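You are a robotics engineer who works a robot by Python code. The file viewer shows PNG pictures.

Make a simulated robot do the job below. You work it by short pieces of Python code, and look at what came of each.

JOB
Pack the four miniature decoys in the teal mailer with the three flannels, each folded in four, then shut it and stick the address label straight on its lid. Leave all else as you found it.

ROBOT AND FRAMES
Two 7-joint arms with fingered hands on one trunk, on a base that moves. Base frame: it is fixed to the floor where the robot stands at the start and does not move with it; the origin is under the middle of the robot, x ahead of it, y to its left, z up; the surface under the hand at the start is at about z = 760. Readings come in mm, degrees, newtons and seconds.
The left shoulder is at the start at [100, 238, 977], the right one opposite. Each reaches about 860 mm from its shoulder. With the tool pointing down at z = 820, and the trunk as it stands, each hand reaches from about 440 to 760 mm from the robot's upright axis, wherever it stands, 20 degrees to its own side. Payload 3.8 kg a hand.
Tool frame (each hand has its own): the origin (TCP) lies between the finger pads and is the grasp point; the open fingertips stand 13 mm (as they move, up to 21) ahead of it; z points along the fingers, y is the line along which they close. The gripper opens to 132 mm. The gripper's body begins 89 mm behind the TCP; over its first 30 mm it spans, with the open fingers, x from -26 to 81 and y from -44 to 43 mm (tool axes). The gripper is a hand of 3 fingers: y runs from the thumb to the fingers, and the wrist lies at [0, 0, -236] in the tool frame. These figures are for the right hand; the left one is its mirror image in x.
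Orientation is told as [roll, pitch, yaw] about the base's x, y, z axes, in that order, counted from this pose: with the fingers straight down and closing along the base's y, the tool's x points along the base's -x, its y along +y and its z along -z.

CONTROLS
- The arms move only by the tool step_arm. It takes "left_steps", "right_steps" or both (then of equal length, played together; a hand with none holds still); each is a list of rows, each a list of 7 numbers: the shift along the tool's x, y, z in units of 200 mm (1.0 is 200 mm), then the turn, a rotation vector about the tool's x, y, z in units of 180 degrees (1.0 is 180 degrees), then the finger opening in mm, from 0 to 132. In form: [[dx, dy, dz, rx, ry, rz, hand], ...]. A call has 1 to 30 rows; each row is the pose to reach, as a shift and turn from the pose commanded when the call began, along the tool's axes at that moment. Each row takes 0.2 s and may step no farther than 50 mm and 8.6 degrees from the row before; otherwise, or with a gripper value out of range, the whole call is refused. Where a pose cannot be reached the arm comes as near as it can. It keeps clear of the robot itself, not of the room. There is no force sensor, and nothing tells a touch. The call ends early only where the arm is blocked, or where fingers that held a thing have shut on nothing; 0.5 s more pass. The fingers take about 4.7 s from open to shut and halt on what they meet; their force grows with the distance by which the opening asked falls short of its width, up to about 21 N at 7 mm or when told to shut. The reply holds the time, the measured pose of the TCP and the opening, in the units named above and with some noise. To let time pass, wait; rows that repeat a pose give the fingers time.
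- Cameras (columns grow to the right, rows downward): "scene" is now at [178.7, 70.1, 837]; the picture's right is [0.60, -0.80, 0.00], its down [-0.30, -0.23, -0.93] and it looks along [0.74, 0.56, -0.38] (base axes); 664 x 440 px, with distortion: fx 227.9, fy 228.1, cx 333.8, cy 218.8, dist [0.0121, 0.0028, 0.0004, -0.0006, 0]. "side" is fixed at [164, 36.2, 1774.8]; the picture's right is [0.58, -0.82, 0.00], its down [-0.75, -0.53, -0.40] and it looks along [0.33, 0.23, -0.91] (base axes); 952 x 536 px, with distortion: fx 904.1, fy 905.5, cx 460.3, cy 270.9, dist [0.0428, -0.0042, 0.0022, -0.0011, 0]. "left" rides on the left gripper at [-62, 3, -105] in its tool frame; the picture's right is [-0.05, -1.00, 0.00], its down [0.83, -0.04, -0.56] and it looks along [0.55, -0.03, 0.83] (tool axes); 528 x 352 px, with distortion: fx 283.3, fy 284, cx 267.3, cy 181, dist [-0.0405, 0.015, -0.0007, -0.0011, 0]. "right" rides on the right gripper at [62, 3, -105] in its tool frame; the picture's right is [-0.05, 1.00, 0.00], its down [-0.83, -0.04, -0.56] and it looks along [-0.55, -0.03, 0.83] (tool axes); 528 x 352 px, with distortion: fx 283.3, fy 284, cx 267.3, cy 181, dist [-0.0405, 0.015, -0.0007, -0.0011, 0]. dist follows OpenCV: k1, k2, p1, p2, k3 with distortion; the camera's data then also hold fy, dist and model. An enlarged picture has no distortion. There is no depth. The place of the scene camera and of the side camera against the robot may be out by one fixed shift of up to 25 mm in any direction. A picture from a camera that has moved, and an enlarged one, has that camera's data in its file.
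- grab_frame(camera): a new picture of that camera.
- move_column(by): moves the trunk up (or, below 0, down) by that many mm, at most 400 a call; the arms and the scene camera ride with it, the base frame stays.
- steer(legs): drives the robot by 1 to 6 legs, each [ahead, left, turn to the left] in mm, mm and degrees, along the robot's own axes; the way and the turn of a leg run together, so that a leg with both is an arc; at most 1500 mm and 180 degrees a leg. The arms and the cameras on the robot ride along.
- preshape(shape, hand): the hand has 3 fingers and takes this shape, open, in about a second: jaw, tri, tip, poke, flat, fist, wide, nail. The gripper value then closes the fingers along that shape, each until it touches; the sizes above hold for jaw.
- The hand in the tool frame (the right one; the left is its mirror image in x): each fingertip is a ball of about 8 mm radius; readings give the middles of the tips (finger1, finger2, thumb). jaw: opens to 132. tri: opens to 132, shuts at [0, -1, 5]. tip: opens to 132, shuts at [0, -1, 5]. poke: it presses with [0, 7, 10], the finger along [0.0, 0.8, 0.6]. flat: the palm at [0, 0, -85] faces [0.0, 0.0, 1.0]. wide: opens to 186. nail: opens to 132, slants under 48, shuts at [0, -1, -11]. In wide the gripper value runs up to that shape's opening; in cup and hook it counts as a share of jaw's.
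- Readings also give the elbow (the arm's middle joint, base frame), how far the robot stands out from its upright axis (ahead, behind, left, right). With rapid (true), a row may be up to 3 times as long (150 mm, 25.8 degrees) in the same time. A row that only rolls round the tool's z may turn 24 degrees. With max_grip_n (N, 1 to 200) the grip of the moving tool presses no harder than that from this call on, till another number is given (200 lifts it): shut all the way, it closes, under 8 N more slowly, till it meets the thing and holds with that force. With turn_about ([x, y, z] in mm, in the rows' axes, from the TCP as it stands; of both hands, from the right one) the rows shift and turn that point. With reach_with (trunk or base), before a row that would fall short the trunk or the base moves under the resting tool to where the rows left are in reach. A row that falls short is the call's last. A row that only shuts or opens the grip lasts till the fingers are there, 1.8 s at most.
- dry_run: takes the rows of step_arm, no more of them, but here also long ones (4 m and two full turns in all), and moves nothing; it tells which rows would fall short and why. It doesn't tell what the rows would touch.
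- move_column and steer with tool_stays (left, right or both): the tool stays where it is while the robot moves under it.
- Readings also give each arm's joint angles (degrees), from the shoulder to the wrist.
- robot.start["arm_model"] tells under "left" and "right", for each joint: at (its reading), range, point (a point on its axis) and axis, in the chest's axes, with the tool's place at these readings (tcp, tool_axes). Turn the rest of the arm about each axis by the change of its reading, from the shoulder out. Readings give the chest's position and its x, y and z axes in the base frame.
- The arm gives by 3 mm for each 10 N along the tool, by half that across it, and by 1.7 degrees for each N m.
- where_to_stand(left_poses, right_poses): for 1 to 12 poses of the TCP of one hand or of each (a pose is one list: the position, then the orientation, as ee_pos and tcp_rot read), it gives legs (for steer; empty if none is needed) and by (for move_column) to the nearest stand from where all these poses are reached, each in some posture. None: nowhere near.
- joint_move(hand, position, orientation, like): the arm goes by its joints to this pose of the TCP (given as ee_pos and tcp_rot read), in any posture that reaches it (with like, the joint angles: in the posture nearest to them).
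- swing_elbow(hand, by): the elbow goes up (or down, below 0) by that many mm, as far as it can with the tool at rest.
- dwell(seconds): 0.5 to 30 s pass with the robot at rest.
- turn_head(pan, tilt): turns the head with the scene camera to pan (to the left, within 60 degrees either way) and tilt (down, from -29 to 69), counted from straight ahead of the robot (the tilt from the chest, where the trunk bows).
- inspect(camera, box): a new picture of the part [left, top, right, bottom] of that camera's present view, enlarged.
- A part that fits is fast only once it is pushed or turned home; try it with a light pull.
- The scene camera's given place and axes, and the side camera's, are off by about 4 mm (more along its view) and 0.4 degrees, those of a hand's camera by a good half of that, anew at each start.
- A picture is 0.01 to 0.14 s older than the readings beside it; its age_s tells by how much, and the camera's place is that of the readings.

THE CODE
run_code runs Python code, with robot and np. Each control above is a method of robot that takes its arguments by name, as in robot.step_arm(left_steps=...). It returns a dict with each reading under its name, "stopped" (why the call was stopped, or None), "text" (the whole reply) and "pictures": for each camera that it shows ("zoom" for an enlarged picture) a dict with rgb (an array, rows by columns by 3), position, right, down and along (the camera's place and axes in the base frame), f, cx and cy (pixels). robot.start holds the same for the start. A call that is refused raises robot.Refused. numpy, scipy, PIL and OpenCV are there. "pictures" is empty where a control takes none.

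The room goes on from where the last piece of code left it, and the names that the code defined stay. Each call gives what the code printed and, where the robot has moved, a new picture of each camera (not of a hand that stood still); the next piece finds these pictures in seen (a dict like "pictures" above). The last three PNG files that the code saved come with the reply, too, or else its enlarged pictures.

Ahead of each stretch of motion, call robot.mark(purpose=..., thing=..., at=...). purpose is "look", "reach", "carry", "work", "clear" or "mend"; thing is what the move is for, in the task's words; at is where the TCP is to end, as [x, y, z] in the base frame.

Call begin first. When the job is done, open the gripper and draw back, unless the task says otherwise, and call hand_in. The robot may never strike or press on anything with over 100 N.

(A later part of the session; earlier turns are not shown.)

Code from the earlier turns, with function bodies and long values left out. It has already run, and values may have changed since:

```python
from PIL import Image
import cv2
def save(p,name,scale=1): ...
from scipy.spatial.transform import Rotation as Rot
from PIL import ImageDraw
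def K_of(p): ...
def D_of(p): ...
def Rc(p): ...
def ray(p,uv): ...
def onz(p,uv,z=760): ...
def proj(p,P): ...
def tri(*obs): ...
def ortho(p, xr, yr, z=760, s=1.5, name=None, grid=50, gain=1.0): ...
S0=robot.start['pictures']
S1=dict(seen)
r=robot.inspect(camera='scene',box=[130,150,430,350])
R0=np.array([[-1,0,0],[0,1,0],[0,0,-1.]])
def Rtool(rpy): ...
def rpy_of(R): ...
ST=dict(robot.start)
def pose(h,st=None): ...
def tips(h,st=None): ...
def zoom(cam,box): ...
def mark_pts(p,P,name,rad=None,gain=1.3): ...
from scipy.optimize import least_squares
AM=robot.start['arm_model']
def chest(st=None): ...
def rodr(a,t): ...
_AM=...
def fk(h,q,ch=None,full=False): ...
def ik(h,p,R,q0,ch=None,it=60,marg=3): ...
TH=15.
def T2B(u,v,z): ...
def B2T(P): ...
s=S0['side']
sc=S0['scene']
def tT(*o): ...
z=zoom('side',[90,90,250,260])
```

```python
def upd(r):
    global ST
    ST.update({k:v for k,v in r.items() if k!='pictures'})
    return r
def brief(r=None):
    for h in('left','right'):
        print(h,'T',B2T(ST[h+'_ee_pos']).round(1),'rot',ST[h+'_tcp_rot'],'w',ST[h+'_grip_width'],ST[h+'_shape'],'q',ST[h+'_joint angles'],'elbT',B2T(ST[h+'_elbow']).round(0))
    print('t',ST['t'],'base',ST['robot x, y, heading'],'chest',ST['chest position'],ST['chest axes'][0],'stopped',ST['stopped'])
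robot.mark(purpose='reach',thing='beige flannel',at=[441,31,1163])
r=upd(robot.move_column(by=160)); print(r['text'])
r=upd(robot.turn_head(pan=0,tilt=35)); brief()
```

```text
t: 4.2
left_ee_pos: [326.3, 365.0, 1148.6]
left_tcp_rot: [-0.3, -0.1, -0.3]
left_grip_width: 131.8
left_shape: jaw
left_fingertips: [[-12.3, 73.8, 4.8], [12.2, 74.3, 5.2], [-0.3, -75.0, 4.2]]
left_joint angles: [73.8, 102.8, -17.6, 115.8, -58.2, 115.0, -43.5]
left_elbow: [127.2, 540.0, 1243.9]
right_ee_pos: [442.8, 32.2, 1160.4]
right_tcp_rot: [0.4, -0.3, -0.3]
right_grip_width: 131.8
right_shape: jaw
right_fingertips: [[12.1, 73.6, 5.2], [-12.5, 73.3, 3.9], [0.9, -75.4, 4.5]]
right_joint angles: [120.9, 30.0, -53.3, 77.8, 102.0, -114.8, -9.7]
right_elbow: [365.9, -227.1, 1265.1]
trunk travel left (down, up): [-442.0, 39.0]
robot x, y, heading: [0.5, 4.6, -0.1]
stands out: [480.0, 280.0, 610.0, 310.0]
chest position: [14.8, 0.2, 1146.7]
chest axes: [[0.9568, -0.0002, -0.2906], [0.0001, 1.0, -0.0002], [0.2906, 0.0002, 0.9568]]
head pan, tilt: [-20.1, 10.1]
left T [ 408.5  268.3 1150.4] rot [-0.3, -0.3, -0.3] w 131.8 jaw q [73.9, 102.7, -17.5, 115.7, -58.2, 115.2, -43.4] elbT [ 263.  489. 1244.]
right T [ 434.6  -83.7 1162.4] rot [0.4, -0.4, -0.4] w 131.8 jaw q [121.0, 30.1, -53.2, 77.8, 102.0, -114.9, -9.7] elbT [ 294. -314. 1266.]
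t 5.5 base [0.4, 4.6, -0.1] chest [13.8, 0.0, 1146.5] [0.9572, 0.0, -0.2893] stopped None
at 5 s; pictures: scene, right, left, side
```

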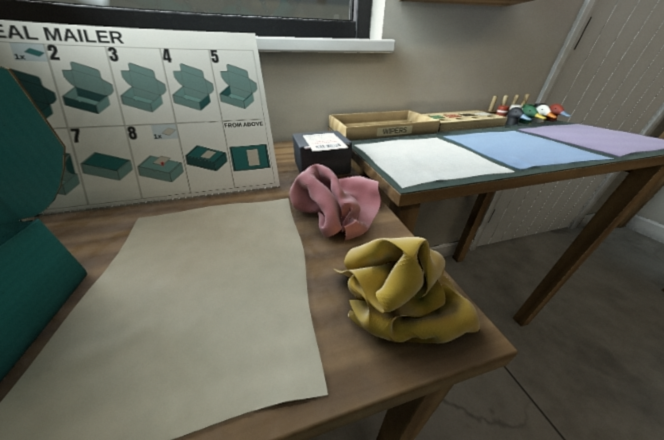

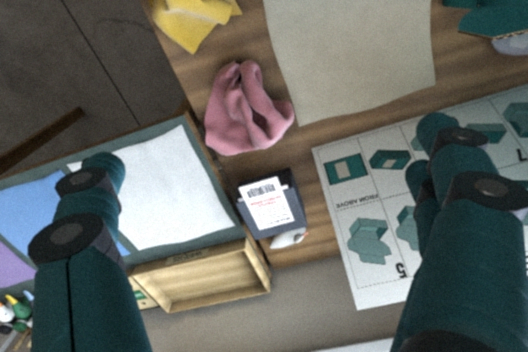

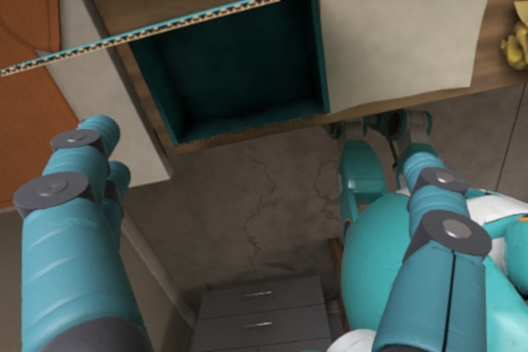

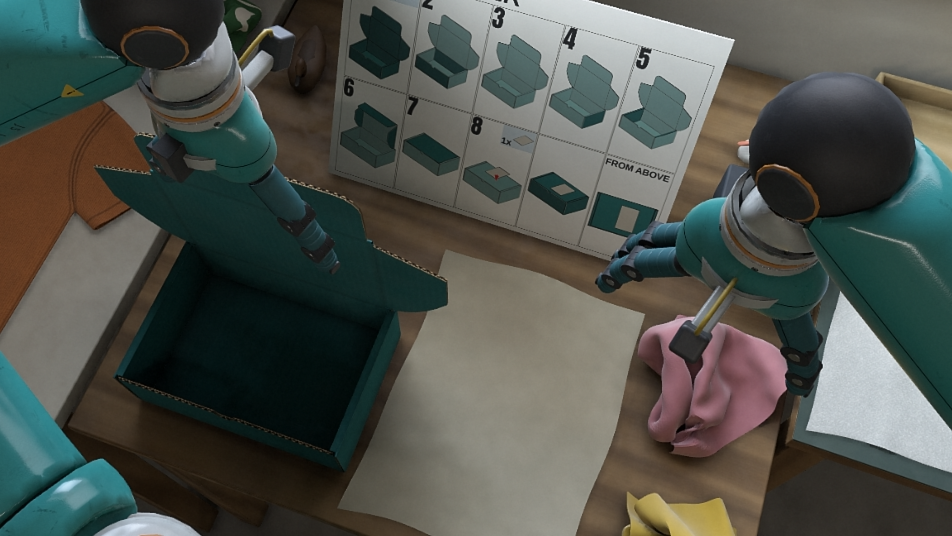

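```python
S2=dict(seen); print(ST['head pan, tilt'])
print({a:(b if a!='rgb' else b.shape) for a,b in S2['scene'].items()})
def gam(p,g=.65): return (255*(p['rgb']/255.)**g).astype(np.uint8)
z=zoom('right',[410,0,528,100]); save(gam(z),'a.png',1.5)
save(gam(S2['right']),'b.png',2)
save(gam(S2['left']),'c.png',2)
print(B2T(onz(S2['right'],(512,42),780)))
```

```text
[0.0, 34.9]
{'position': array([214.7,  -0. , 990.1]), 'right': array([ 4.e-04, -1.e+00,  0.e+00]), 'down': array([-5.727e-01, -2.000e-04, -8.198e-01]), 'along': array([ 8.198e-01,  4.000e-04, -5.727e-01]), 'f': 227.9, 'cx': 333.8, 'cy': 218.8, 'fy': 228.1, 'dist': array([ 0.0121,  0.0028,  0.0004, -0.0006,  0.    ]), 'model': 'radial', 'age_s': 0.019, 'rgb': (440, 664, 3)}
[560.35518418 290.64779076 780.        ]
at 5 s; pictures: a.png, b.png, c.png
```

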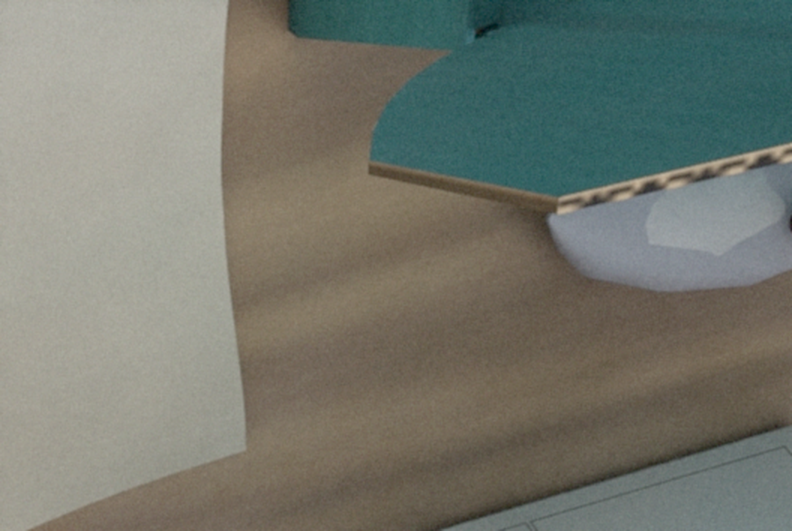

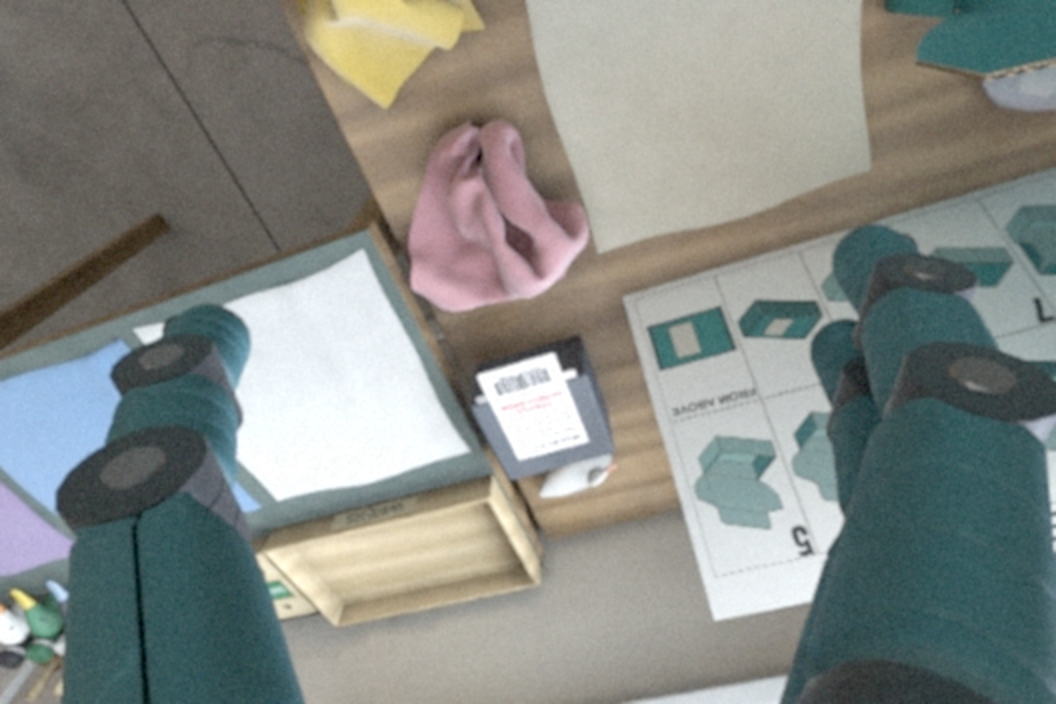

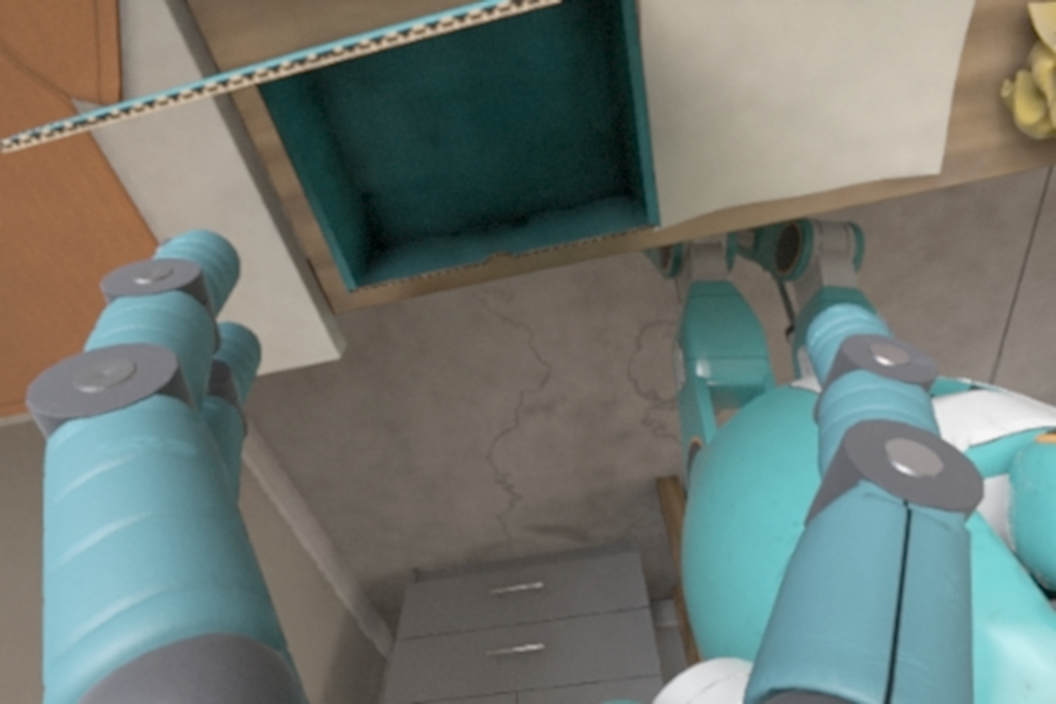

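```python
def patch(cam,uv,half=14,out=220):
    W,H={'side':(952,536),'scene':(664,440),'left':(528,352),'right':(528,352)}[cam]
    x0=int(np.clip(uv[0]-half*2,0,W-4*half));y0=int(np.clip(uv[1]-half*2,0,H-4*half))
    return zoom(cam,[x0,y0,x0+4*half,y0+4*half])
def crop_sheet(items,name,half=12,sc=8,cols=6):
    # items: (pic,uv,label)
    n=len(items);S=2*half*sc;rows=(n+cols-1)//cols
    I=Image.new('RGB',(cols*S,rows*S));d=ImageDraw.Draw(I)
    for i,(p,uv,l) in enumerate(items):
        M=np.array([[1/sc,0,uv[0]-half+.5/sc],[0,1/sc,uv[1]-half+.5/sc]])
        im=cv2.warpAffine(gam(p),M,(S,S),flags=cv2.INTER_CUBIC|cv2.WARP_INVERSE_MAP)
        ox,oy=(i%cols)*S,(i//cols)*S
        I.paste(Image.fromarray(im),(ox,oy)); d.ellipse([ox+S/2-2,oy+S/2-2,ox+S/2+2,oy+S/2+2],outline=(255,0,0)); d.text((ox+2,oy+2),l,fill=(255,255,0))
    I.save(name)
C={'bFL':[('S2','right',(435,85)),('S0','right',(497,141)),('S2','side',(445,250)),('S2','scene',(138,217)),('S0','scene',(335,167))],
'bFR':[('S2','right',(299,126)),('S0','right',(313,173)),('S2','side',(644,313)),('S2','scene',(289,198)),('S0','scene',(491,177))],
'bNR':[('S2','left',(470,87)),('S2','scene',(327,395))],
'cardB':[('S2','right',(311,148)),('S0','right',(327,198)),('S0','side',(648,271)),('S2','scene',(279,187)),('S0','scene',(477,168))],
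'cardT':[('S2','right',(357,309)),('S2','side',(734,39)),('S2','scene',(254,33)),('S0','scene',(496,13))],
'boxFR':[('S2','left',(329,112)),('S0','left',(358,167)),('S2','side',(336,456)),('S0','scene',(168,107))],
'boxFL':[('S2','left',(176,145)),('S0','left',(141,207)),('S2','side',(116,376))],
'wingT':[('S2','right',(492,38)),('S2','side',(447,280))],
}
SS={'S0':S0,'S1':S1,'S2':S2}
crop_sheet([(SS[a][c],uv,f'{k} {a} {c}') for k,v in C.items() for a,c,uv in v],'a.png')
```

```text
at 5 s; pictures: a.png
```

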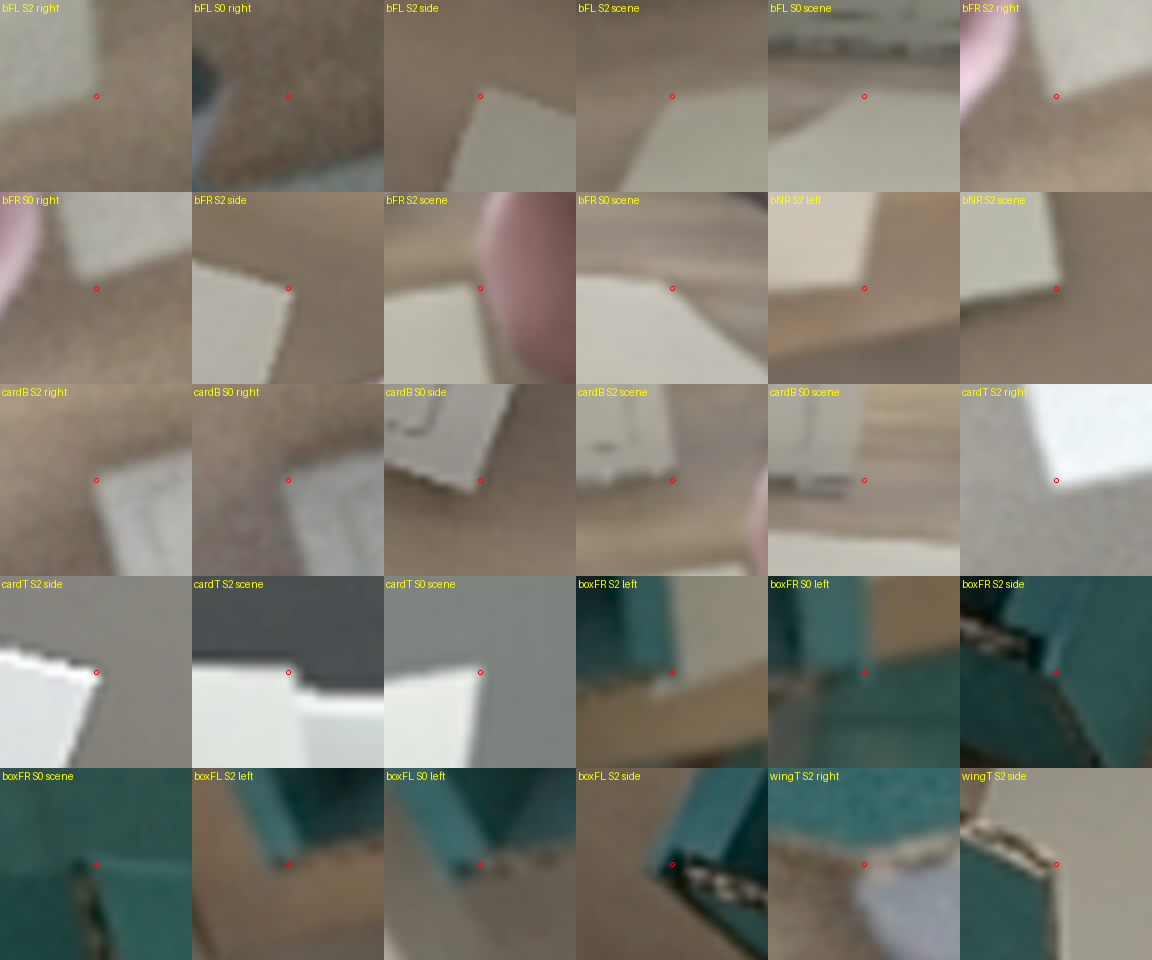

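```python
C={'bFL':[('S2','right',(435.3,85)),('S2','side',(445.2,249)),('S2','scene',(138,216.7)),('S0','scene',(334.5,166.2))],
'bFR':[('S2','right',(298.8,126.5)),('S0','right',(311,171.8)),('S2','side',(644.7,313.2)),('S2','scene',(288.2,197.5)),('S0','scene',(490.5,176.7))],
'bNR':[('S2','left',(469.5,86.4)),('S2','scene',(327.7,394.3))],
'bNL':[('S0','side',(338.5,507)),('S0','scene',(155,244))],
'cardB':[('S2','right',(310.6,147.4)),('S0','right',(326,197)),('S0','side',(647,272.5)),('S2','scene',(279.7,186.3)),('S0','scene',(475.3,169))],
'cardT':[('S2','right',(356.6,310.2)),('S2','side',(734.8,39.4)),('S2','scene',(255,32.3)),('S0','scene',(496.2,12.3))],
'boxFR':[('S2','left',(329.5,112)),('S0','left',(358.3,167)),('S2','side',(336,456.5)),('S0','scene',(167,106.5))],
'boxFL':[('S2','left',(174.5,146)),('S0','left',(138,209.5)),('S2','side',(113.3,377))],
'wingT':[('S2','right',(492,37.3)),('S2','side',(446.5,280.7))],
}
CAMS=['side','scene','left','right']
def applycal(p,c,x):
    i=CAMS.index(c); d=x[3+6*i:9+6*i]; R=Rc(p)
    q=dict(p); q['position']=np.array(p['position'])+R.T@d[:3]+(x[:3] if i<2 else 0)
    R2=Rot.from_rotvec(np.radians(d[3:])).as_matrix()@R
    q['right'],q['down'],q['along']=R2; return q
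TIPOBS=[]
st0=robot.start
zt=dict(position=s['position'],right=s['right'],down=s['down'],along=s['along'],f=2564.6,cx=-116.5,cy=-25.1)
TIPOBS.append((zt,'side',tips('right',st0)[0],(224,208),8)); TIPOBS.append((zt,'side',tips('right',st0)[2],(662,450),8))
TIPOBS.append((s,'side',tips('left',st0)[2],(348,333),3))
TIPOBS.append((s,'side',tips('left')[2],(329,263),3))
TIPOBS.append((s,'side',tips('right')[0],(606,283),3))
names=list(C)
def calres(x):
    res=[x[:3]/15]
    for i in range(4):
        sg=np.array([3,3,5,.3,.3,.3]) if i<2 else np.array([3,3,3,.3,.3,.3])
        res.append(x[3+6*i:9+6*i]/sg)
    for j,k in enumerate(names):
        X=x[27+3*j:30+3*j]
        for a,c,uv in C[k]: res.append((proj(applycal(SS[a][c],c,x),X)[0]-uv)/.7)
        if k[0]=='b' and k[1]!='o': res.append([(X[2]-762)/2.5])
    for p,c,X,uv,sg in TIPOBS: res.append((proj(applycal(p,c,x),X)[0]-uv)/sg)
    return np.concatenate(res)
x0=np.r_[np.zeros(27),np.concatenate([tri(*[(SS[a][c],uv) for a,c,uv in C[k]])[0] for k in names])]
sol=least_squares(calres,x0); CAL=sol.x[:27].copy()
print(CAL[:3].round(1));print(CAL[3:].reshape(4,6).round(2)); print(np.abs(sol.fun).max(),sol.fun.std())
for j,k in enumerate(names): print(k,B2T(sol.x[27+3*j:30+3*j]).round(1))
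def cal(p,c): return applycal(p,c,CAL)
def zoom(cam,box):
    r=robot.inspect(camera=cam,box=[int(b) for b in box]); return cal(r['pictures']['zoom'],cam)
def grab(cam): return cal(robot.grab_frame(camera=cam)['pictures'][cam],cam)
```

```text
[-8.2  6.9 -3.2]
[[-1.15  1.52  2.02  0.07  0.07  0.11]
 [ 5.25  0.37  0.83  0.16 -0.35  0.08]
 [ 0.16 -0.6  -5.02  0.13 -0.02  0.18]
 [-0.02 -0.22 -2.36  0.02 -0.28  0.21]]
1.7491986890162092 0.552012072292117
bFL [598.8 184.3 761.4]
bFR [602.  -69.  761.1]
bNR [269.5 -66.8 763. ]
bNL [268.5 183.7 760.2]
cardB [652.9 -56.9 762.9]
cardT [ 803.1  -55.4 1024.9]
boxFR [305.  191.6 843.7]
boxFL [301.5 443.9 844.8]
wingT [474.5 132.5 974.6]
at 5 s; pictures: none, as the robot has not moved
```

```python
from scipy.spatial.transform import Slerp
RT=Rot.from_euler('z',TH,degrees=True).as_matrix()
def TB(p): return RT@np.array(p,float)
def Rz(a): return Rot.from_euler('z',a,degrees=True).as_matrix()
def ori(yaw,tilt=0,roll=0):
    # table frame yaw of the tool; tilt about the tool's y (positive: fingers point towards yaw direction, wrist back); roll about yaw direction (positive: fingers point to left)
    return RT@Rz(yaw)@Rot.from_euler('y',-tilt,degrees=True).as_matrix()@Rot.from_euler('x',roll,degrees=True).as_matrix()@R0
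CMD={h:[*pose(h),132.] for h in('left','right')}
def resync(hs=('left','right')):
    for h in hs: CMD[h][0],CMD[h][1]=pose(h)
def rows_of(h,poses):
    p0,R_,_=CMD[h]
    return [[*(R_.T@(p-p0)/200),*(Rot.from_matrix(R_.T@R).as_rotvec()/np.pi),float(w)] for p,R,w in poses]
def basepose(st=None):
    x,y,a=(st or ST)['robot x, y, heading']; return np.array([x,y,0.]),Rz(a)
def virt(poses,stand):
    # poses as they'd lie if the robot stood at stand=(u,v,heading in table frame)
    b,Rb=basepose(); b2=TB([stand[0],stand[1],0]); Rb2=Rz(stand[2]+TH)
    M=Rb@Rb2.T
    return [(b+M@(p-b2),M@R,w) for p,R,w in poses]
def dry(L=None,Rr=None,stand=None):
    kw={}
    if L: kw['left_steps']=rows_of('left',virt(L,stand) if stand else L)
    if Rr: kw['right_steps']=rows_of('right',virt(Rr,stand) if stand else Rr)
    return robot.dry_run(**kw)
def P(u,v,z,R,w=40): return (TB([u,v,z]),R,w)
for stand in [(-30,100,0),(-50,0,15),(-20,-100,25)]:
    L=[P(285,170,900,ori(0)),P(285,170,775,ori(0)),P(285,60,880,ori(0)),P(285,-55,780,ori(0))]
    Rr=[P(585,120,950,ori(40,20)),P(585,170,775,ori(40,20)),P(585,60,880,ori(40,20)),P(585,-55,780,ori(40,20))]
    d=dry(L,Rr,stand); print(stand,d['text']); 
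print(d.keys())
```

```text
(-30, 100, 0) every row is in reach
left fingertips at the last pose, as now bent (base frame): [[329.0, -76.0, 774.0], [305.0, -76.0, 774.0], [316.0, -225.0, 774.0]]
right fingertips at the last pose, as now bent (base frame): [[561.0, -101.0, 772.0], [578.0, -86.0, 780.0], [665.0, -208.0, 777.0]]
(-50, 0, 15) every row is in reach
left fingertips at the last pose, as now bent (base frame): [[342.0, -67.0, 774.0], [319.0, -60.0, 774.0], [291.0, -207.0, 774.0]]
right fingertips at the last pose, as now bent (base frame): [[560.0, -151.0, 772.0], [580.0, -141.0, 780.0], [633.0, -281.0, 777.0]]
(-20, -100, 25) every row is in reach
left fingertips at the last pose, as now bent (base frame): [[339.0, -21.0, 774.0], [318.0, -11.0, 774.0], [265.0, -151.0, 775.0]]
right fingertips at the last pose, as now bent (base frame): [[540.0, -142.0, 772.0], [561.0, -136.0, 780.0], [589.0, -283.0, 777.0]]
dict_keys(['stopped', 'text', 'every row is in reach', 'left fingertips at the last pose, as now bent (base frame)', 'right fingertips at the last pose, as now bent (base frame)', 'pictures'])
at 5 s; pictures: scene, side
```

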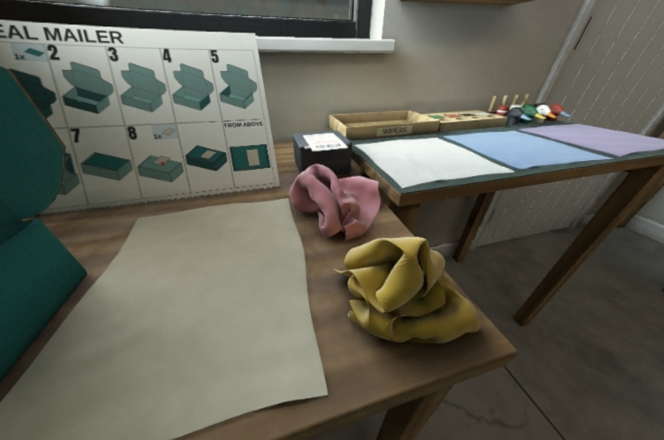

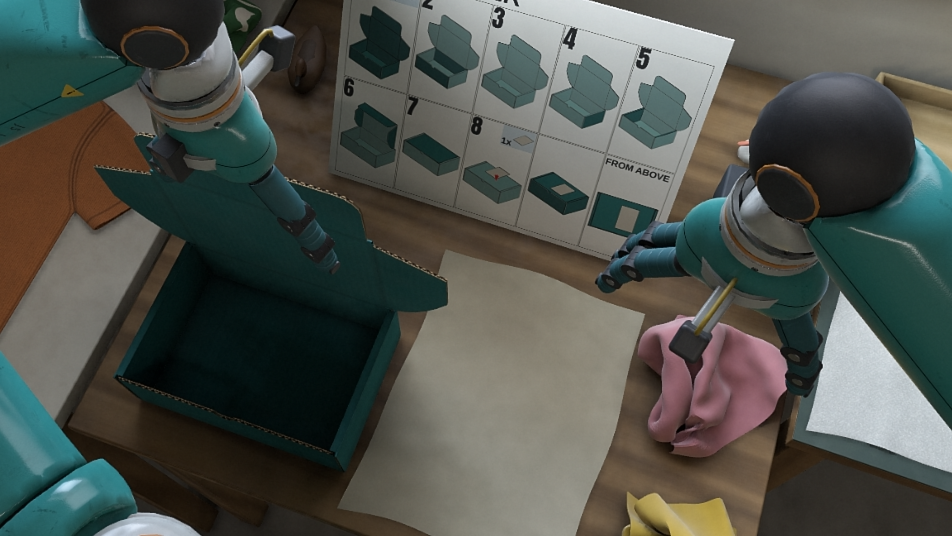

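```python
def boxpts(u,v,z,step=10):
    g=[np.linspace(a,b,max(2,int((b-a)/step)+1)) if b>a else np.array([a]) for a,b in(u,v,z)]
    return np.array(np.meshgrid(*g,indexing='ij')).reshape(3,-1).T
from scipy.spatial import cKDTree
def mk_obs():
    O={}
    O['box']=np.vstack([boxpts((303,303),(192,444),(760,844),5),boxpts((474,474),(192,444),(760,844),5),boxpts((303,474),(192,202),(760,844),5),boxpts((303,474),(434,444),(760,844),5)])
    lid=boxpts((474,474),(130,506),(845,1090),5); dv=np.abs(lid[:,1]-318)
    O['lid']=lid[((dv<=112))|((lid[:,2]<=1015-(np.maximum(dv-120,0))*.58)&(lid[:,2]>=845+np.maximum(dv-125,0)*.5))]
    t=np.linspace(0,1,50); O['card']=np.array([[653+150*a,v,763+262*a] for a in t for v in np.arange(-57,368,6)])
    O['pink']=boxpts((470,600),(-235,-80),(825,825)); O['yellow']=boxpts((275,400),(-225,-100),(850,850))
    O['printer']=boxpts((690,812),(-240,-125),(762,818))
    return O
OB=mk_obs()
def set_obs(**kw):
    global TREES
    for k,v in kw.items():
        if v is None: OB.pop(k,None)
        else: OB[k]=v
    TREES={k:cKDTree(v@RT.T) for k,v in OB.items()}
set_obs()
def seg(a,b,r,n=8,r2=None): 
    t=np.linspace(0,1,n)[:,None]; return np.c_[a+(b-a)*t,r+((r2 or r)-r)*t]
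def hand_sph(h,p,R,w=40):
    sx=1 if h=='right' else -1; a=np.array; yt=w/2+8.5; yk=max(36,yt*.55+28)
    L=[seg(a([0,0,-236.]),a([0,0,-160.]),38,4),seg(a([0,-15,-150.]),a([0,-15,-112.]),31,3),seg(a([0,15,-150.]),a([0,15,-112.]),31,3),
       seg(a([35.*sx,3,-150]),a([66.*sx,3,-110]),10,4,18)]
    for x,sy in((12,1),(-12,1),(0,-1)):
        L+=[seg(a([x,sy*30,-95.]),a([x,sy*yk,-40.]),12,5),seg(a([x,sy*yk,-40.]),a([x,sy*yt,8.]),12,5,8)]
    L=np.vstack(L); L[:,:3]=p+L[:,:3]@R.T; return L
def arm_sph(h,q,ch):
    p,R,Pj,A=fk(h,q,ch,True); return np.vstack([seg(Pj[1],Pj[3],48),seg(Pj[3],Pj[5],45,10,38)])
def clear(S):
    return {k:float((t.query(S[:,:3])[0]-S[:,3]).min()) for k,t in TREES.items()}
def chest_at(stand):
    b,Rb=basepose(); cp,cR=chest(); b2=TB([stand[0],stand[1],0]); M=Rz(stand[2]+TH)@Rb.T
    return b2+M@(cp-b),M@cR
def sim(h,poses,stand=None,q0=None,verbose=True):
    ch=chest_at(stand) if stand else chest(); q=np.array(ST[h+'_joint angles'] if q0 is None else q0,float)
    worst={};em=0;hd=1e9
    headc=ch[0]+ch[1]@np.array([150,0,-70.])
    for i,(p,R,w) in enumerate(poses):
        q,e=ik(h,p,R,q,ch,marg=1); em=max(em,e)
        S=hand_sph(h,p,R,w);A=arm_sph(h,q,ch)
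        for nm,SS_ in(('h',S),('a',A)):
            for k,v in clear(SS_).items():
                if v<worst.get(nm+k,(1e9,))[0]: worst[nm+k]=(round(v),i)
        X=np.vstack([S,A[6:]]); hd=min(hd,(np.linalg.norm(X[:,:3]-headc,axis=1)-X[:,3]).min())
    if verbose: print(h,'ikerr %.1f'%em,'head %.0f'%hd,'qend',q.round(0),{k:v for k,v in worst.items() if v[0]<45})
    return q
def path(h,wps,v=38,a=7.,start=None,ease=True,rad=.35):
    # smooth rows through waypoints (corners rounded), from the commanded pose
    W=[start or tuple(CMD[h])]+list(wps)
    return sample([W],v,a,ease,rad)[0]
def _dense(W,rad,n=40):
    pts=[];m=len(W)-1
    def lin(t):
        i=min(int(t),m-1);f=t-i
        return W[i][0]+(W[i+1][0]-W[i][0])*f,W[i][1]@Rot.from_rotvec(Rot.from_matrix(W[i][1].T@W[i+1][1]).as_rotvec()*f).as_matrix()
    for t in np.linspace(0,m,m*n+1):
        k=int(round(t)); p,R=lin(t)
        if 0<k<m and abs(t-k)<rad:
            f=(t-k+rad)/(2*rad); A_,C_=lin(k-rad),lin(k+rad); B_=W[k]
            p=(1-f)**2*A_[0]+2*f*(1-f)*B_[0]+f*f*C_[0]
            ra=Rot.from_matrix(B_[1].T@A_[1]).as_rotvec();rc=Rot.from_matrix(B_[1].T@C_[1]).as_rotvec()
            R=B_[1]@Rot.from_rotvec((1-f)**2*ra+f*f*rc).as_matrix()
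        pts.append((p,R,W[min(int(t-1e-9),m-1)+1][2]))
    return pts
def sample(Ws,v=38,a=7.,ease=True,rad=.35,nmin=2):
    D=[_dense(W,rad) for W in Ws]
    c=np.max([[max(np.linalg.norm(d[i+1][0]-d[i][0])/v,np.degrees(Rot.from_matrix(d[i][1].T@d[i+1][1]).magnitude())/a) for i in range(len(d)-1)] for d in D],0)+1e-6
    s_=np.r_[0,np.cumsum(c)]; L=s_[-1]
    if ease:
        n=max(nmin,int(np.ceil(L+1.3))); wt=np.ones(n); wt[0]=.55; wt[-1]=.35
        if n>3: wt[-2]=.8
        ss=np.cumsum(wt)/wt.sum()*L
    else: n=max(1,int(np.ceil(L))); ss=np.arange(1,n+1)/n*L
    out=[]
    for d in D:
        o=[]
        for x in ss:
            i=min(np.searchsorted(s_,x,side='right')-1,len(d)-2); f=min(1,(x-s_[i])/c[i])
            o.append((d[i][0]+(d[i+1][0]-d[i][0])*f,d[i][1]@Rot.from_rotvec(Rot.from_matrix(d[i][1].T@d[i+1][1]).as_rotvec()*f).as_matrix(),d[i+1][2]))
        out.append(o)
    return out
def carried(h,stand):
    b,Rb=basepose(); b2=TB([stand[0],stand[1],0]); M=Rz(stand[2]+TH)@Rb.T
    return (b2+M@(CMD[h][0]-b),M@CMD[h][1],CMD[h][2])
for stand in [(-30,100,0),(-25,20,10),(-30,-20,15),(-40,-80,25)]:
  print(stand,B2T(carried('left',stand)[0]).round(0),B2T(carried('right',stand)[0]).round(0))
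  for ly in (90,-90):
    L=path('left',[P(320,160,930,ori(ly),30),P(298,160,773,ori(ly),30),P(298,140,860,ori(ly),0),P(298,0,870,ori(ly),0),P(298,-45,780,ori(ly),0)],start=carried('left',stand),rad=.01)
    sim('left',L,stand)
  Rr=path('right',[P(560,50,930,ori(45,20),30),P(580,165,830,ori(45,20),30),P(580,165,773,ori(45,20),30),P(580,140,860,ori(45,20),0),P(580,0,870,ori(45,10),0),P(580,-50,780,ori(45,0),0)],start=carried('right',stand),rad=.01)
  sim('right',Rr,stand)
```

```text
(-30, 100, 0) [ 294.  461. 1150.] [ 411.  128. 1162.]
left ikerr 0.2 head 147 qend [  88.    7.  -77.   89. -112.   89.   99.] {'hbox': (20, 16), 'hyellow': (32, 26)}
left ikerr 0.3 head 147 qend [  82.    5.  -71.   89. -118.   95.  -84.] {'hbox': (8, 16), 'hyellow': (22, 26)}
right ikerr 0.0 head 235 qend [ 86.  34. -67.  56.  78. -81. -96.] {'hlid': (19, 13), 'hpink': (-3, 23), 'alid': (20, 13)}
(-25, 20, 10) [ 231.  432. 1150.] [ 405.  124. 1162.]
left ikerr 0.2 head 143 qend [  85.   10.  -77.   98. -114.   91.   93.] {'hbox': (19, 13), 'hyellow': (32, 25)}
left ikerr 0.2 head 141 qend [  79.    9.  -71.   97. -120.   98.  -90.] {'hbox': (8, 18), 'hyellow': (22, 28)}
right ikerr 0.2 head 247 qend [ 82.  41. -67.  68.  77. -82. -82.] {'hlid': (19, 13), 'hpink': (-3, 23), 'alid': (20, 13)}
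(-30, -20, 15) [ 190.  412. 1150.] [ 389.  121. 1162.]
left ikerr 0.2 head 147 qend [  84.   12.  -76.   99. -114.   92.   87.] {'hbox': (20, 12), 'hyellow': (32, 24)}
left ikerr 0.3 head 143 qend [  78.   10.  -71.   99. -120.   98.  -96.] {'hbox': (8, 19), 'hyellow': (22, 29)}
right ikerr 0.2 head 249 qend [ 82.  43. -67.  69.  77. -81. -78.] {'hlid': (19, 13), 'hpink': (-3, 23), 'alid': (22, 13)}
(-40, -80, 25) [ 101.  384. 1150.] [ 348.  132. 1162.]
left ikerr 0.3 head 154 qend [  83.   12.  -75.   97. -115.   92.   75.] {'hbox': (18, 12), 'hyellow': (32, 24)}
left ikerr 0.2 head 151 qend [  78.   10.  -70.   97. -119.   98. -107.] {'hbox': (8, 20), 'hyellow': (22, 30)}
right ikerr 0.2 head 265 qend [ 79.  49. -65.  73.  78. -81. -71.] {'hlid': (19, 14), 'hpink': (-3, 24), 'alid': (20, 14)}
at 5 s; pictures: none, as the robot has not moved
```

```python
robot.mark(purpose='reach',thing='beige flannel',at=list(TB([405,124,1162])))
upd(robot.steer(legs=[[-32,4,25]])); brief()
upd(robot.preshape(shape='tip',hand='left')); upd(robot.preshape(shape='tip',hand='right')); resync(); brief()
print(ST['left_fingertips'],ST['right_fingertips'],B2T([*ST['robot x, y, heading'][:2],0]))
```

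```text
left T [ 225.3  420.4 1150.8] rot [-0.3, -0.4, 24.6] w 131.8 jaw q [73.9, 102.8, -17.5, 115.7, -58.2, 115.2, -43.4] elbT [  -0.  559. 1244.]
right T [ 397.   112.5 1162.9] rot [0.4, -0.5, 24.5] w 131.8 jaw q [121.0, 30.1, -53.2, 77.8, 102.0, -114.9, -9.7] elbT [ 366. -156. 1266.]
t 7.5 base [-32.2, -3.8, 24.8] chest [-20.4, 2.7, 1146.8] [0.8686, 0.4025, -0.2891] stopped None
left T [ 225.4  420.4 1150.8] rot [-0.3, -0.4, 24.6] w 131.8 tip q [74.0, 102.8, -17.5, 115.7, -58.2, 115.2, -43.4] elbT [  -0.  559. 1244.]
right T [ 397.2  112.5 1162.8] rot [0.4, -0.5, 24.5] w 131.8 tip q [121.0, 30.1, -53.2, 77.8, 102.0, -114.9, -9.7] elbT [ 366. -155. 1266.]
t 9.3 base [-32.3, -3.8, 24.8] chest [-20.3, 2.7, 1146.8] [0.8684, 0.4028, -0.2893] stopped None
[[-12.3, 73.8, 4.8], [12.2, 74.3, 5.2], [-0.3, -75.0, 4.2]] [[12.1, 73.6, 5.2], [-12.5, 73.3, 3.9], [0.9, -75.4, 4.5]] [-32.18291656   4.68933702   0.        ]
at 9 s; pictures: scene, right, left, side
```

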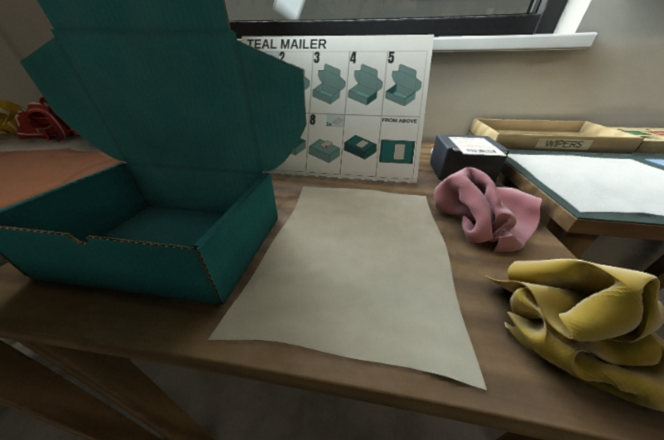

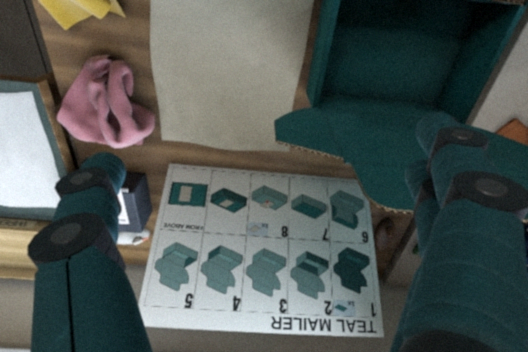

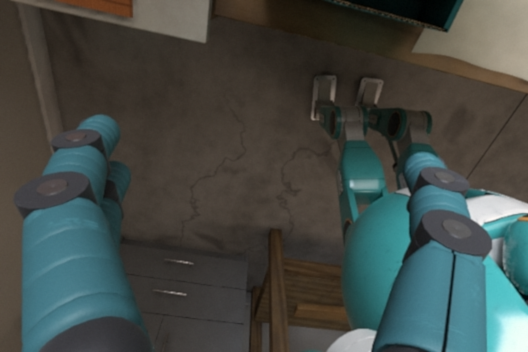

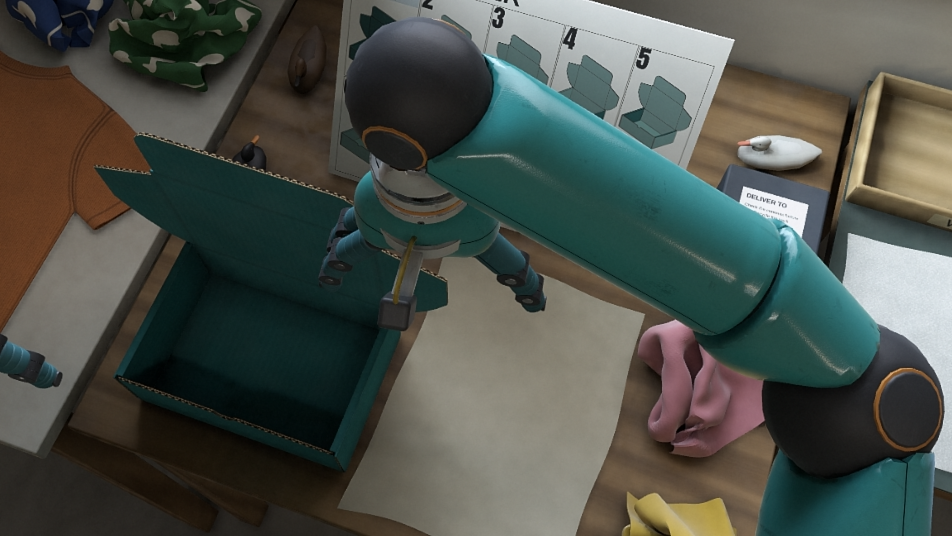

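```python
def play(L=None,Rr=None,**kw):
    n=max(len(L or []),len(Rr or [])); r=None
    if L and len(L)<n: L=L+[L[-1]]*(n-len(L))
    if Rr and len(Rr)<n: Rr=Rr+[Rr[-1]]*(n-len(Rr))
    k=int(np.ceil(n/30)); sz=int(np.ceil(n/k))
    for i in range(0,n,sz):
        a={}
        if L: a['left_steps']=rows_of('left',L[i:i+sz])
        if Rr: a['right_steps']=rows_of('right',Rr[i:i+sz])
        r=upd(robot.step_arm(**a,**kw))
        for h,X in(('left',L),('right',Rr)):
            if X: CMD[h]=list(X[i:i+sz][-1])
        if r['stopped']:
            print('STOPPED',r['stopped']); print(r['text'])
            resync([h for h,X in(('left',L),('right',Rr)) if X]); break
    for h,X in(('left',L),('right',Rr)):
        if X:
            p,R=pose(h); print(h,'at',B2T(p).round(1),'err',B2T(p-CMD[h][0]).round(1),'ang %.1f'%np.degrees(Rot.from_matrix(R.T@CMD[h][1]).magnitude()),'w',ST[h+'_grip_width'],'q',np.round(ST[h+'_joint angles']).astype(int).tolist(),'elb',B2T(ST[h+'_elbow']).round(0))
    return r
def both(Lw,Rw,v=38,a=7.,rad=.35,ease=True):
    return sample([[tuple(CMD['left'])]+Lw,[tuple(CMD['right'])]+Rw],v,a,ease,rad)
def drytxt(L=None,Rr=None):
    def thin(X):
        if not X: return X
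        if len(X)<=30: return X
        return [X[i] for i in np.linspace(0,len(X)-1,30).round().astype(int)]
    print(dry(thin(L),thin(Rr))['text'].split('\nleft fingertips')[0].split('\nright fingertips')[0])
L,Rr=both([P(270,260,1000,ori(50),34),P(292,162,900,ori(90),34),P(296,160,815,ori(90),34)],
          [P(470,20,1080,ori(25,8),34),P(572,60,900,ori(45,20),34),P(577,152,815,ori(45,20),34)],v=36)
print(len(L)); sim('left',L); sim('right',Rr); drytxt(L,Rr)
```

```text
17
left ikerr 0.1 head 190 qend [  74.   48.  -66.  125. -110.   94.   80.] {'hbox': (21, 16)}
right ikerr 0.0 head 256 qend [ 89.  22. -66.  61.  66. -68. -68.] {'hlid': (25, 16)}
every row is in reach
at 9 s; pictures: scene, side
```

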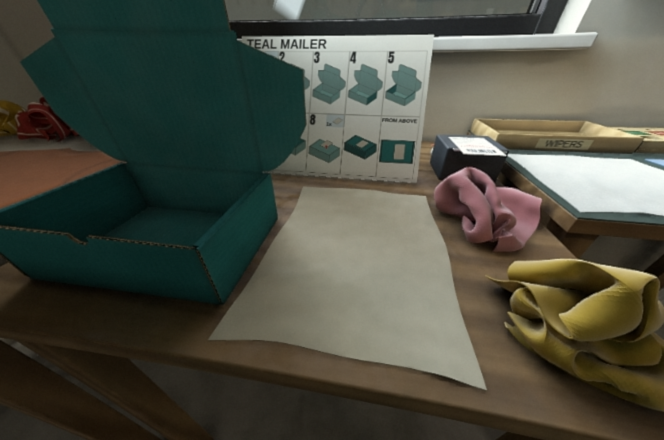

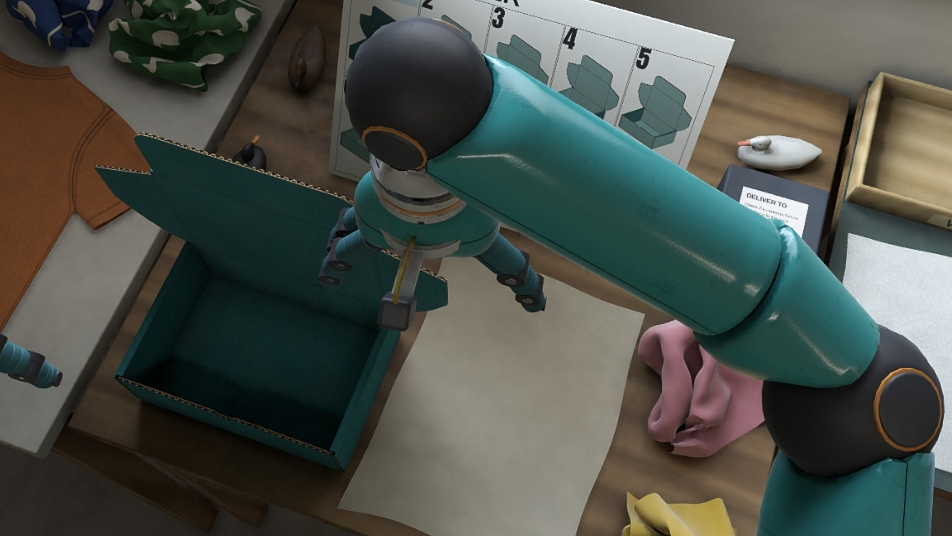

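```python
robot.mark(purpose='reach',thing='beige flannel',at=list(TB([577,152,815])))
play(L,Rr); print(ST['left_fingertips'],ST['right_fingertips'],ST['chest position'])
```

```text
left at [295.2 160.5 814.2] err [-0.8  0.5 -0.8] ang 0.2 w 32.3 q [75, 48, -67, 125, -110, 93, 80] elb [ 216.  448. 1047.]
right at [576.6 152.  814.6] err [-0.4  0.  -0.4] ang 0.3 w 35.5 q [93, 24, -76, 61, 73, -63, -66] elb [ 378. -162. 1088.]
[[-12.6, 25.8, 5.4], [12.7, 24.9, 5.5], [0.0, -25.4, 5.5]] [[12.1, 24.7, 5.6], [-12.2, 25.6, 4.7], [0.5, -25.6, 4.6]] [-20.4, 2.7, 1147.1]
at 13 s; pictures: scene, right, left, side
```

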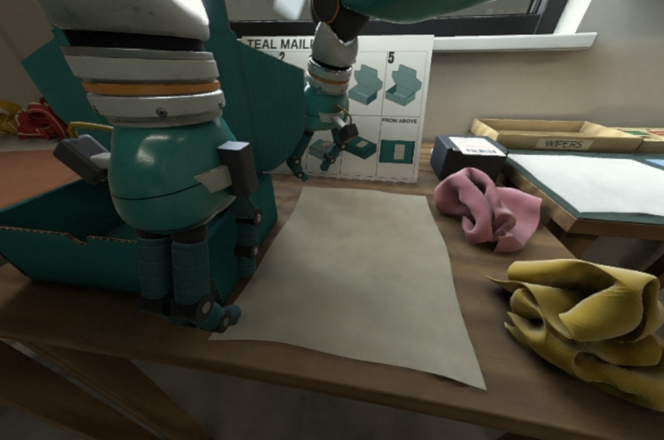

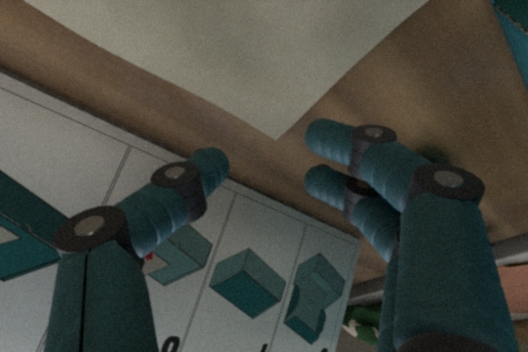

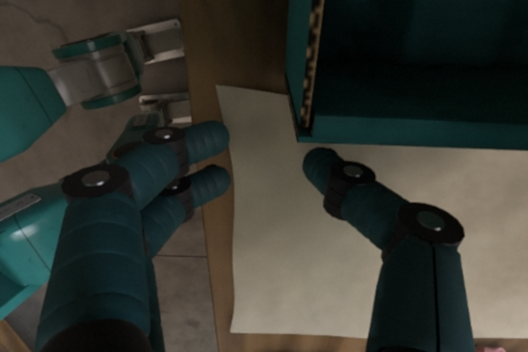

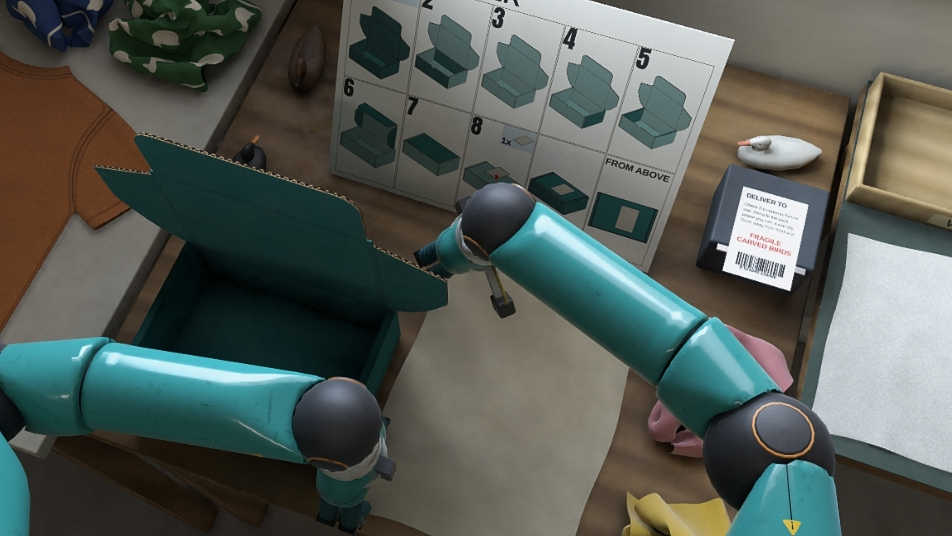

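```python
S3={k:cal(v,k) for k,v in seen.items()}
print('far-left',B2T(onz(S3['right'],(277,140),761)),'near-left',B2T(onz(S3['left'],(217,85),761)),'box',B2T(onz(S3['left'],(298,141),844)))
for t in (0,4,7,10):
    Rr=path('right',[P(571,154,772,ori(45,t),34)]); sim('right',Rr); drytxt(None,Rr)
```

```text
far-left [599.19319702 183.00287679 761.        ] near-left [266.1837494  180.87660182 761.        ] box [303.27181152 188.21780524 844.        ]
right ikerr 19.0 head 173 qend [ 97.   2. -78.  18.  87. -75. -89.] {'hlid': (29, 0), 'alid': (25, 4)}
right hand would fall short: row 4, 5 (row 4: the arm is stretched; short by 6.0 mm and 3.0 degrees; the last pose is in reach with the trunk moved by -50.0 mm; with reach_with the robot looks for a place from which the rows are in reach)
right ikerr 4.3 head 152 qend [ 98.  -3. -75.   7.  86. -72. -95.] {'hlid': (28, 0), 'alid': (22, 3)}
every row is in reach
right ikerr 0.2 head 191 qend [ 95.   6. -75.  27.  82. -70. -85.] {'hlid': (27, 0), 'alid': (30, 3)}
every row is in reach
right ikerr 0.2 head 212 qend [ 94.  11. -76.  38.  80. -68. -79.] {'hlid': (27, 0), 'alid': (28, 2)}
every row is in reach
at 13 s; pictures: scene, side
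```

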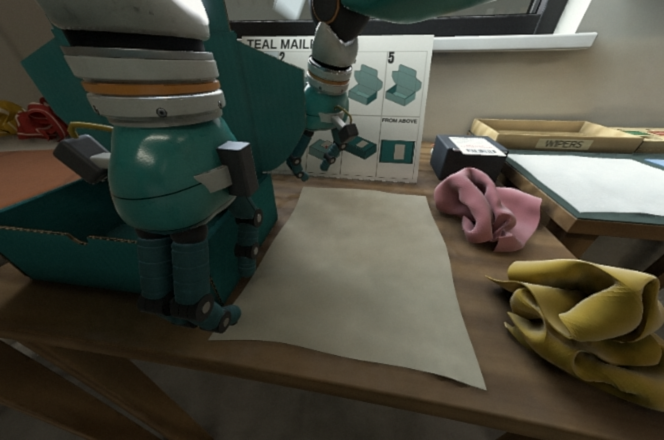

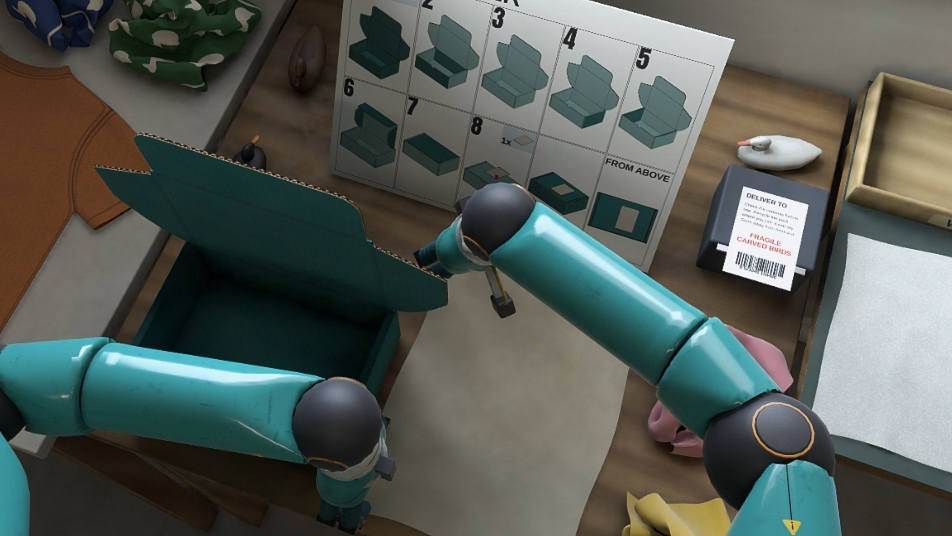

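```python
L,Rr=both([P(301,158,772,ori(90),34)],[P(571,154,773,ori(45,7),34)],v=14,a=4)
play(L,Rr); print(B2T(tips('left')).round(1),B2T(tips('right')).round(1),ST['chest position'])
```

```text
left at [300.6 157.9 777.2] err [-0.4 -0.1  5.2] ang 0.3 w 34.7 q [72, 46, -70, 120, -115, 90, 78] elb [ 211.  443. 1027.]
right at [569.4 154.8 774.3] err [-1.6  0.8  1.3] ang 0.4 w 35.4 q [95, 6, -74, 27, 82, -71, -85] elb [ 343.  -70. 1076.]
[[274.9 170.6 771.7]
 [275.7 145.3 771.6]
 [325.4 157.8 773.2]] [[544.1 164.  767.1]
 [560.3 181.9 771.3]
 [587.4 136.7 769.5]] [-21.4, 1.9, 1147.3]
at 14 s; pictures: scene, right, left, side
```

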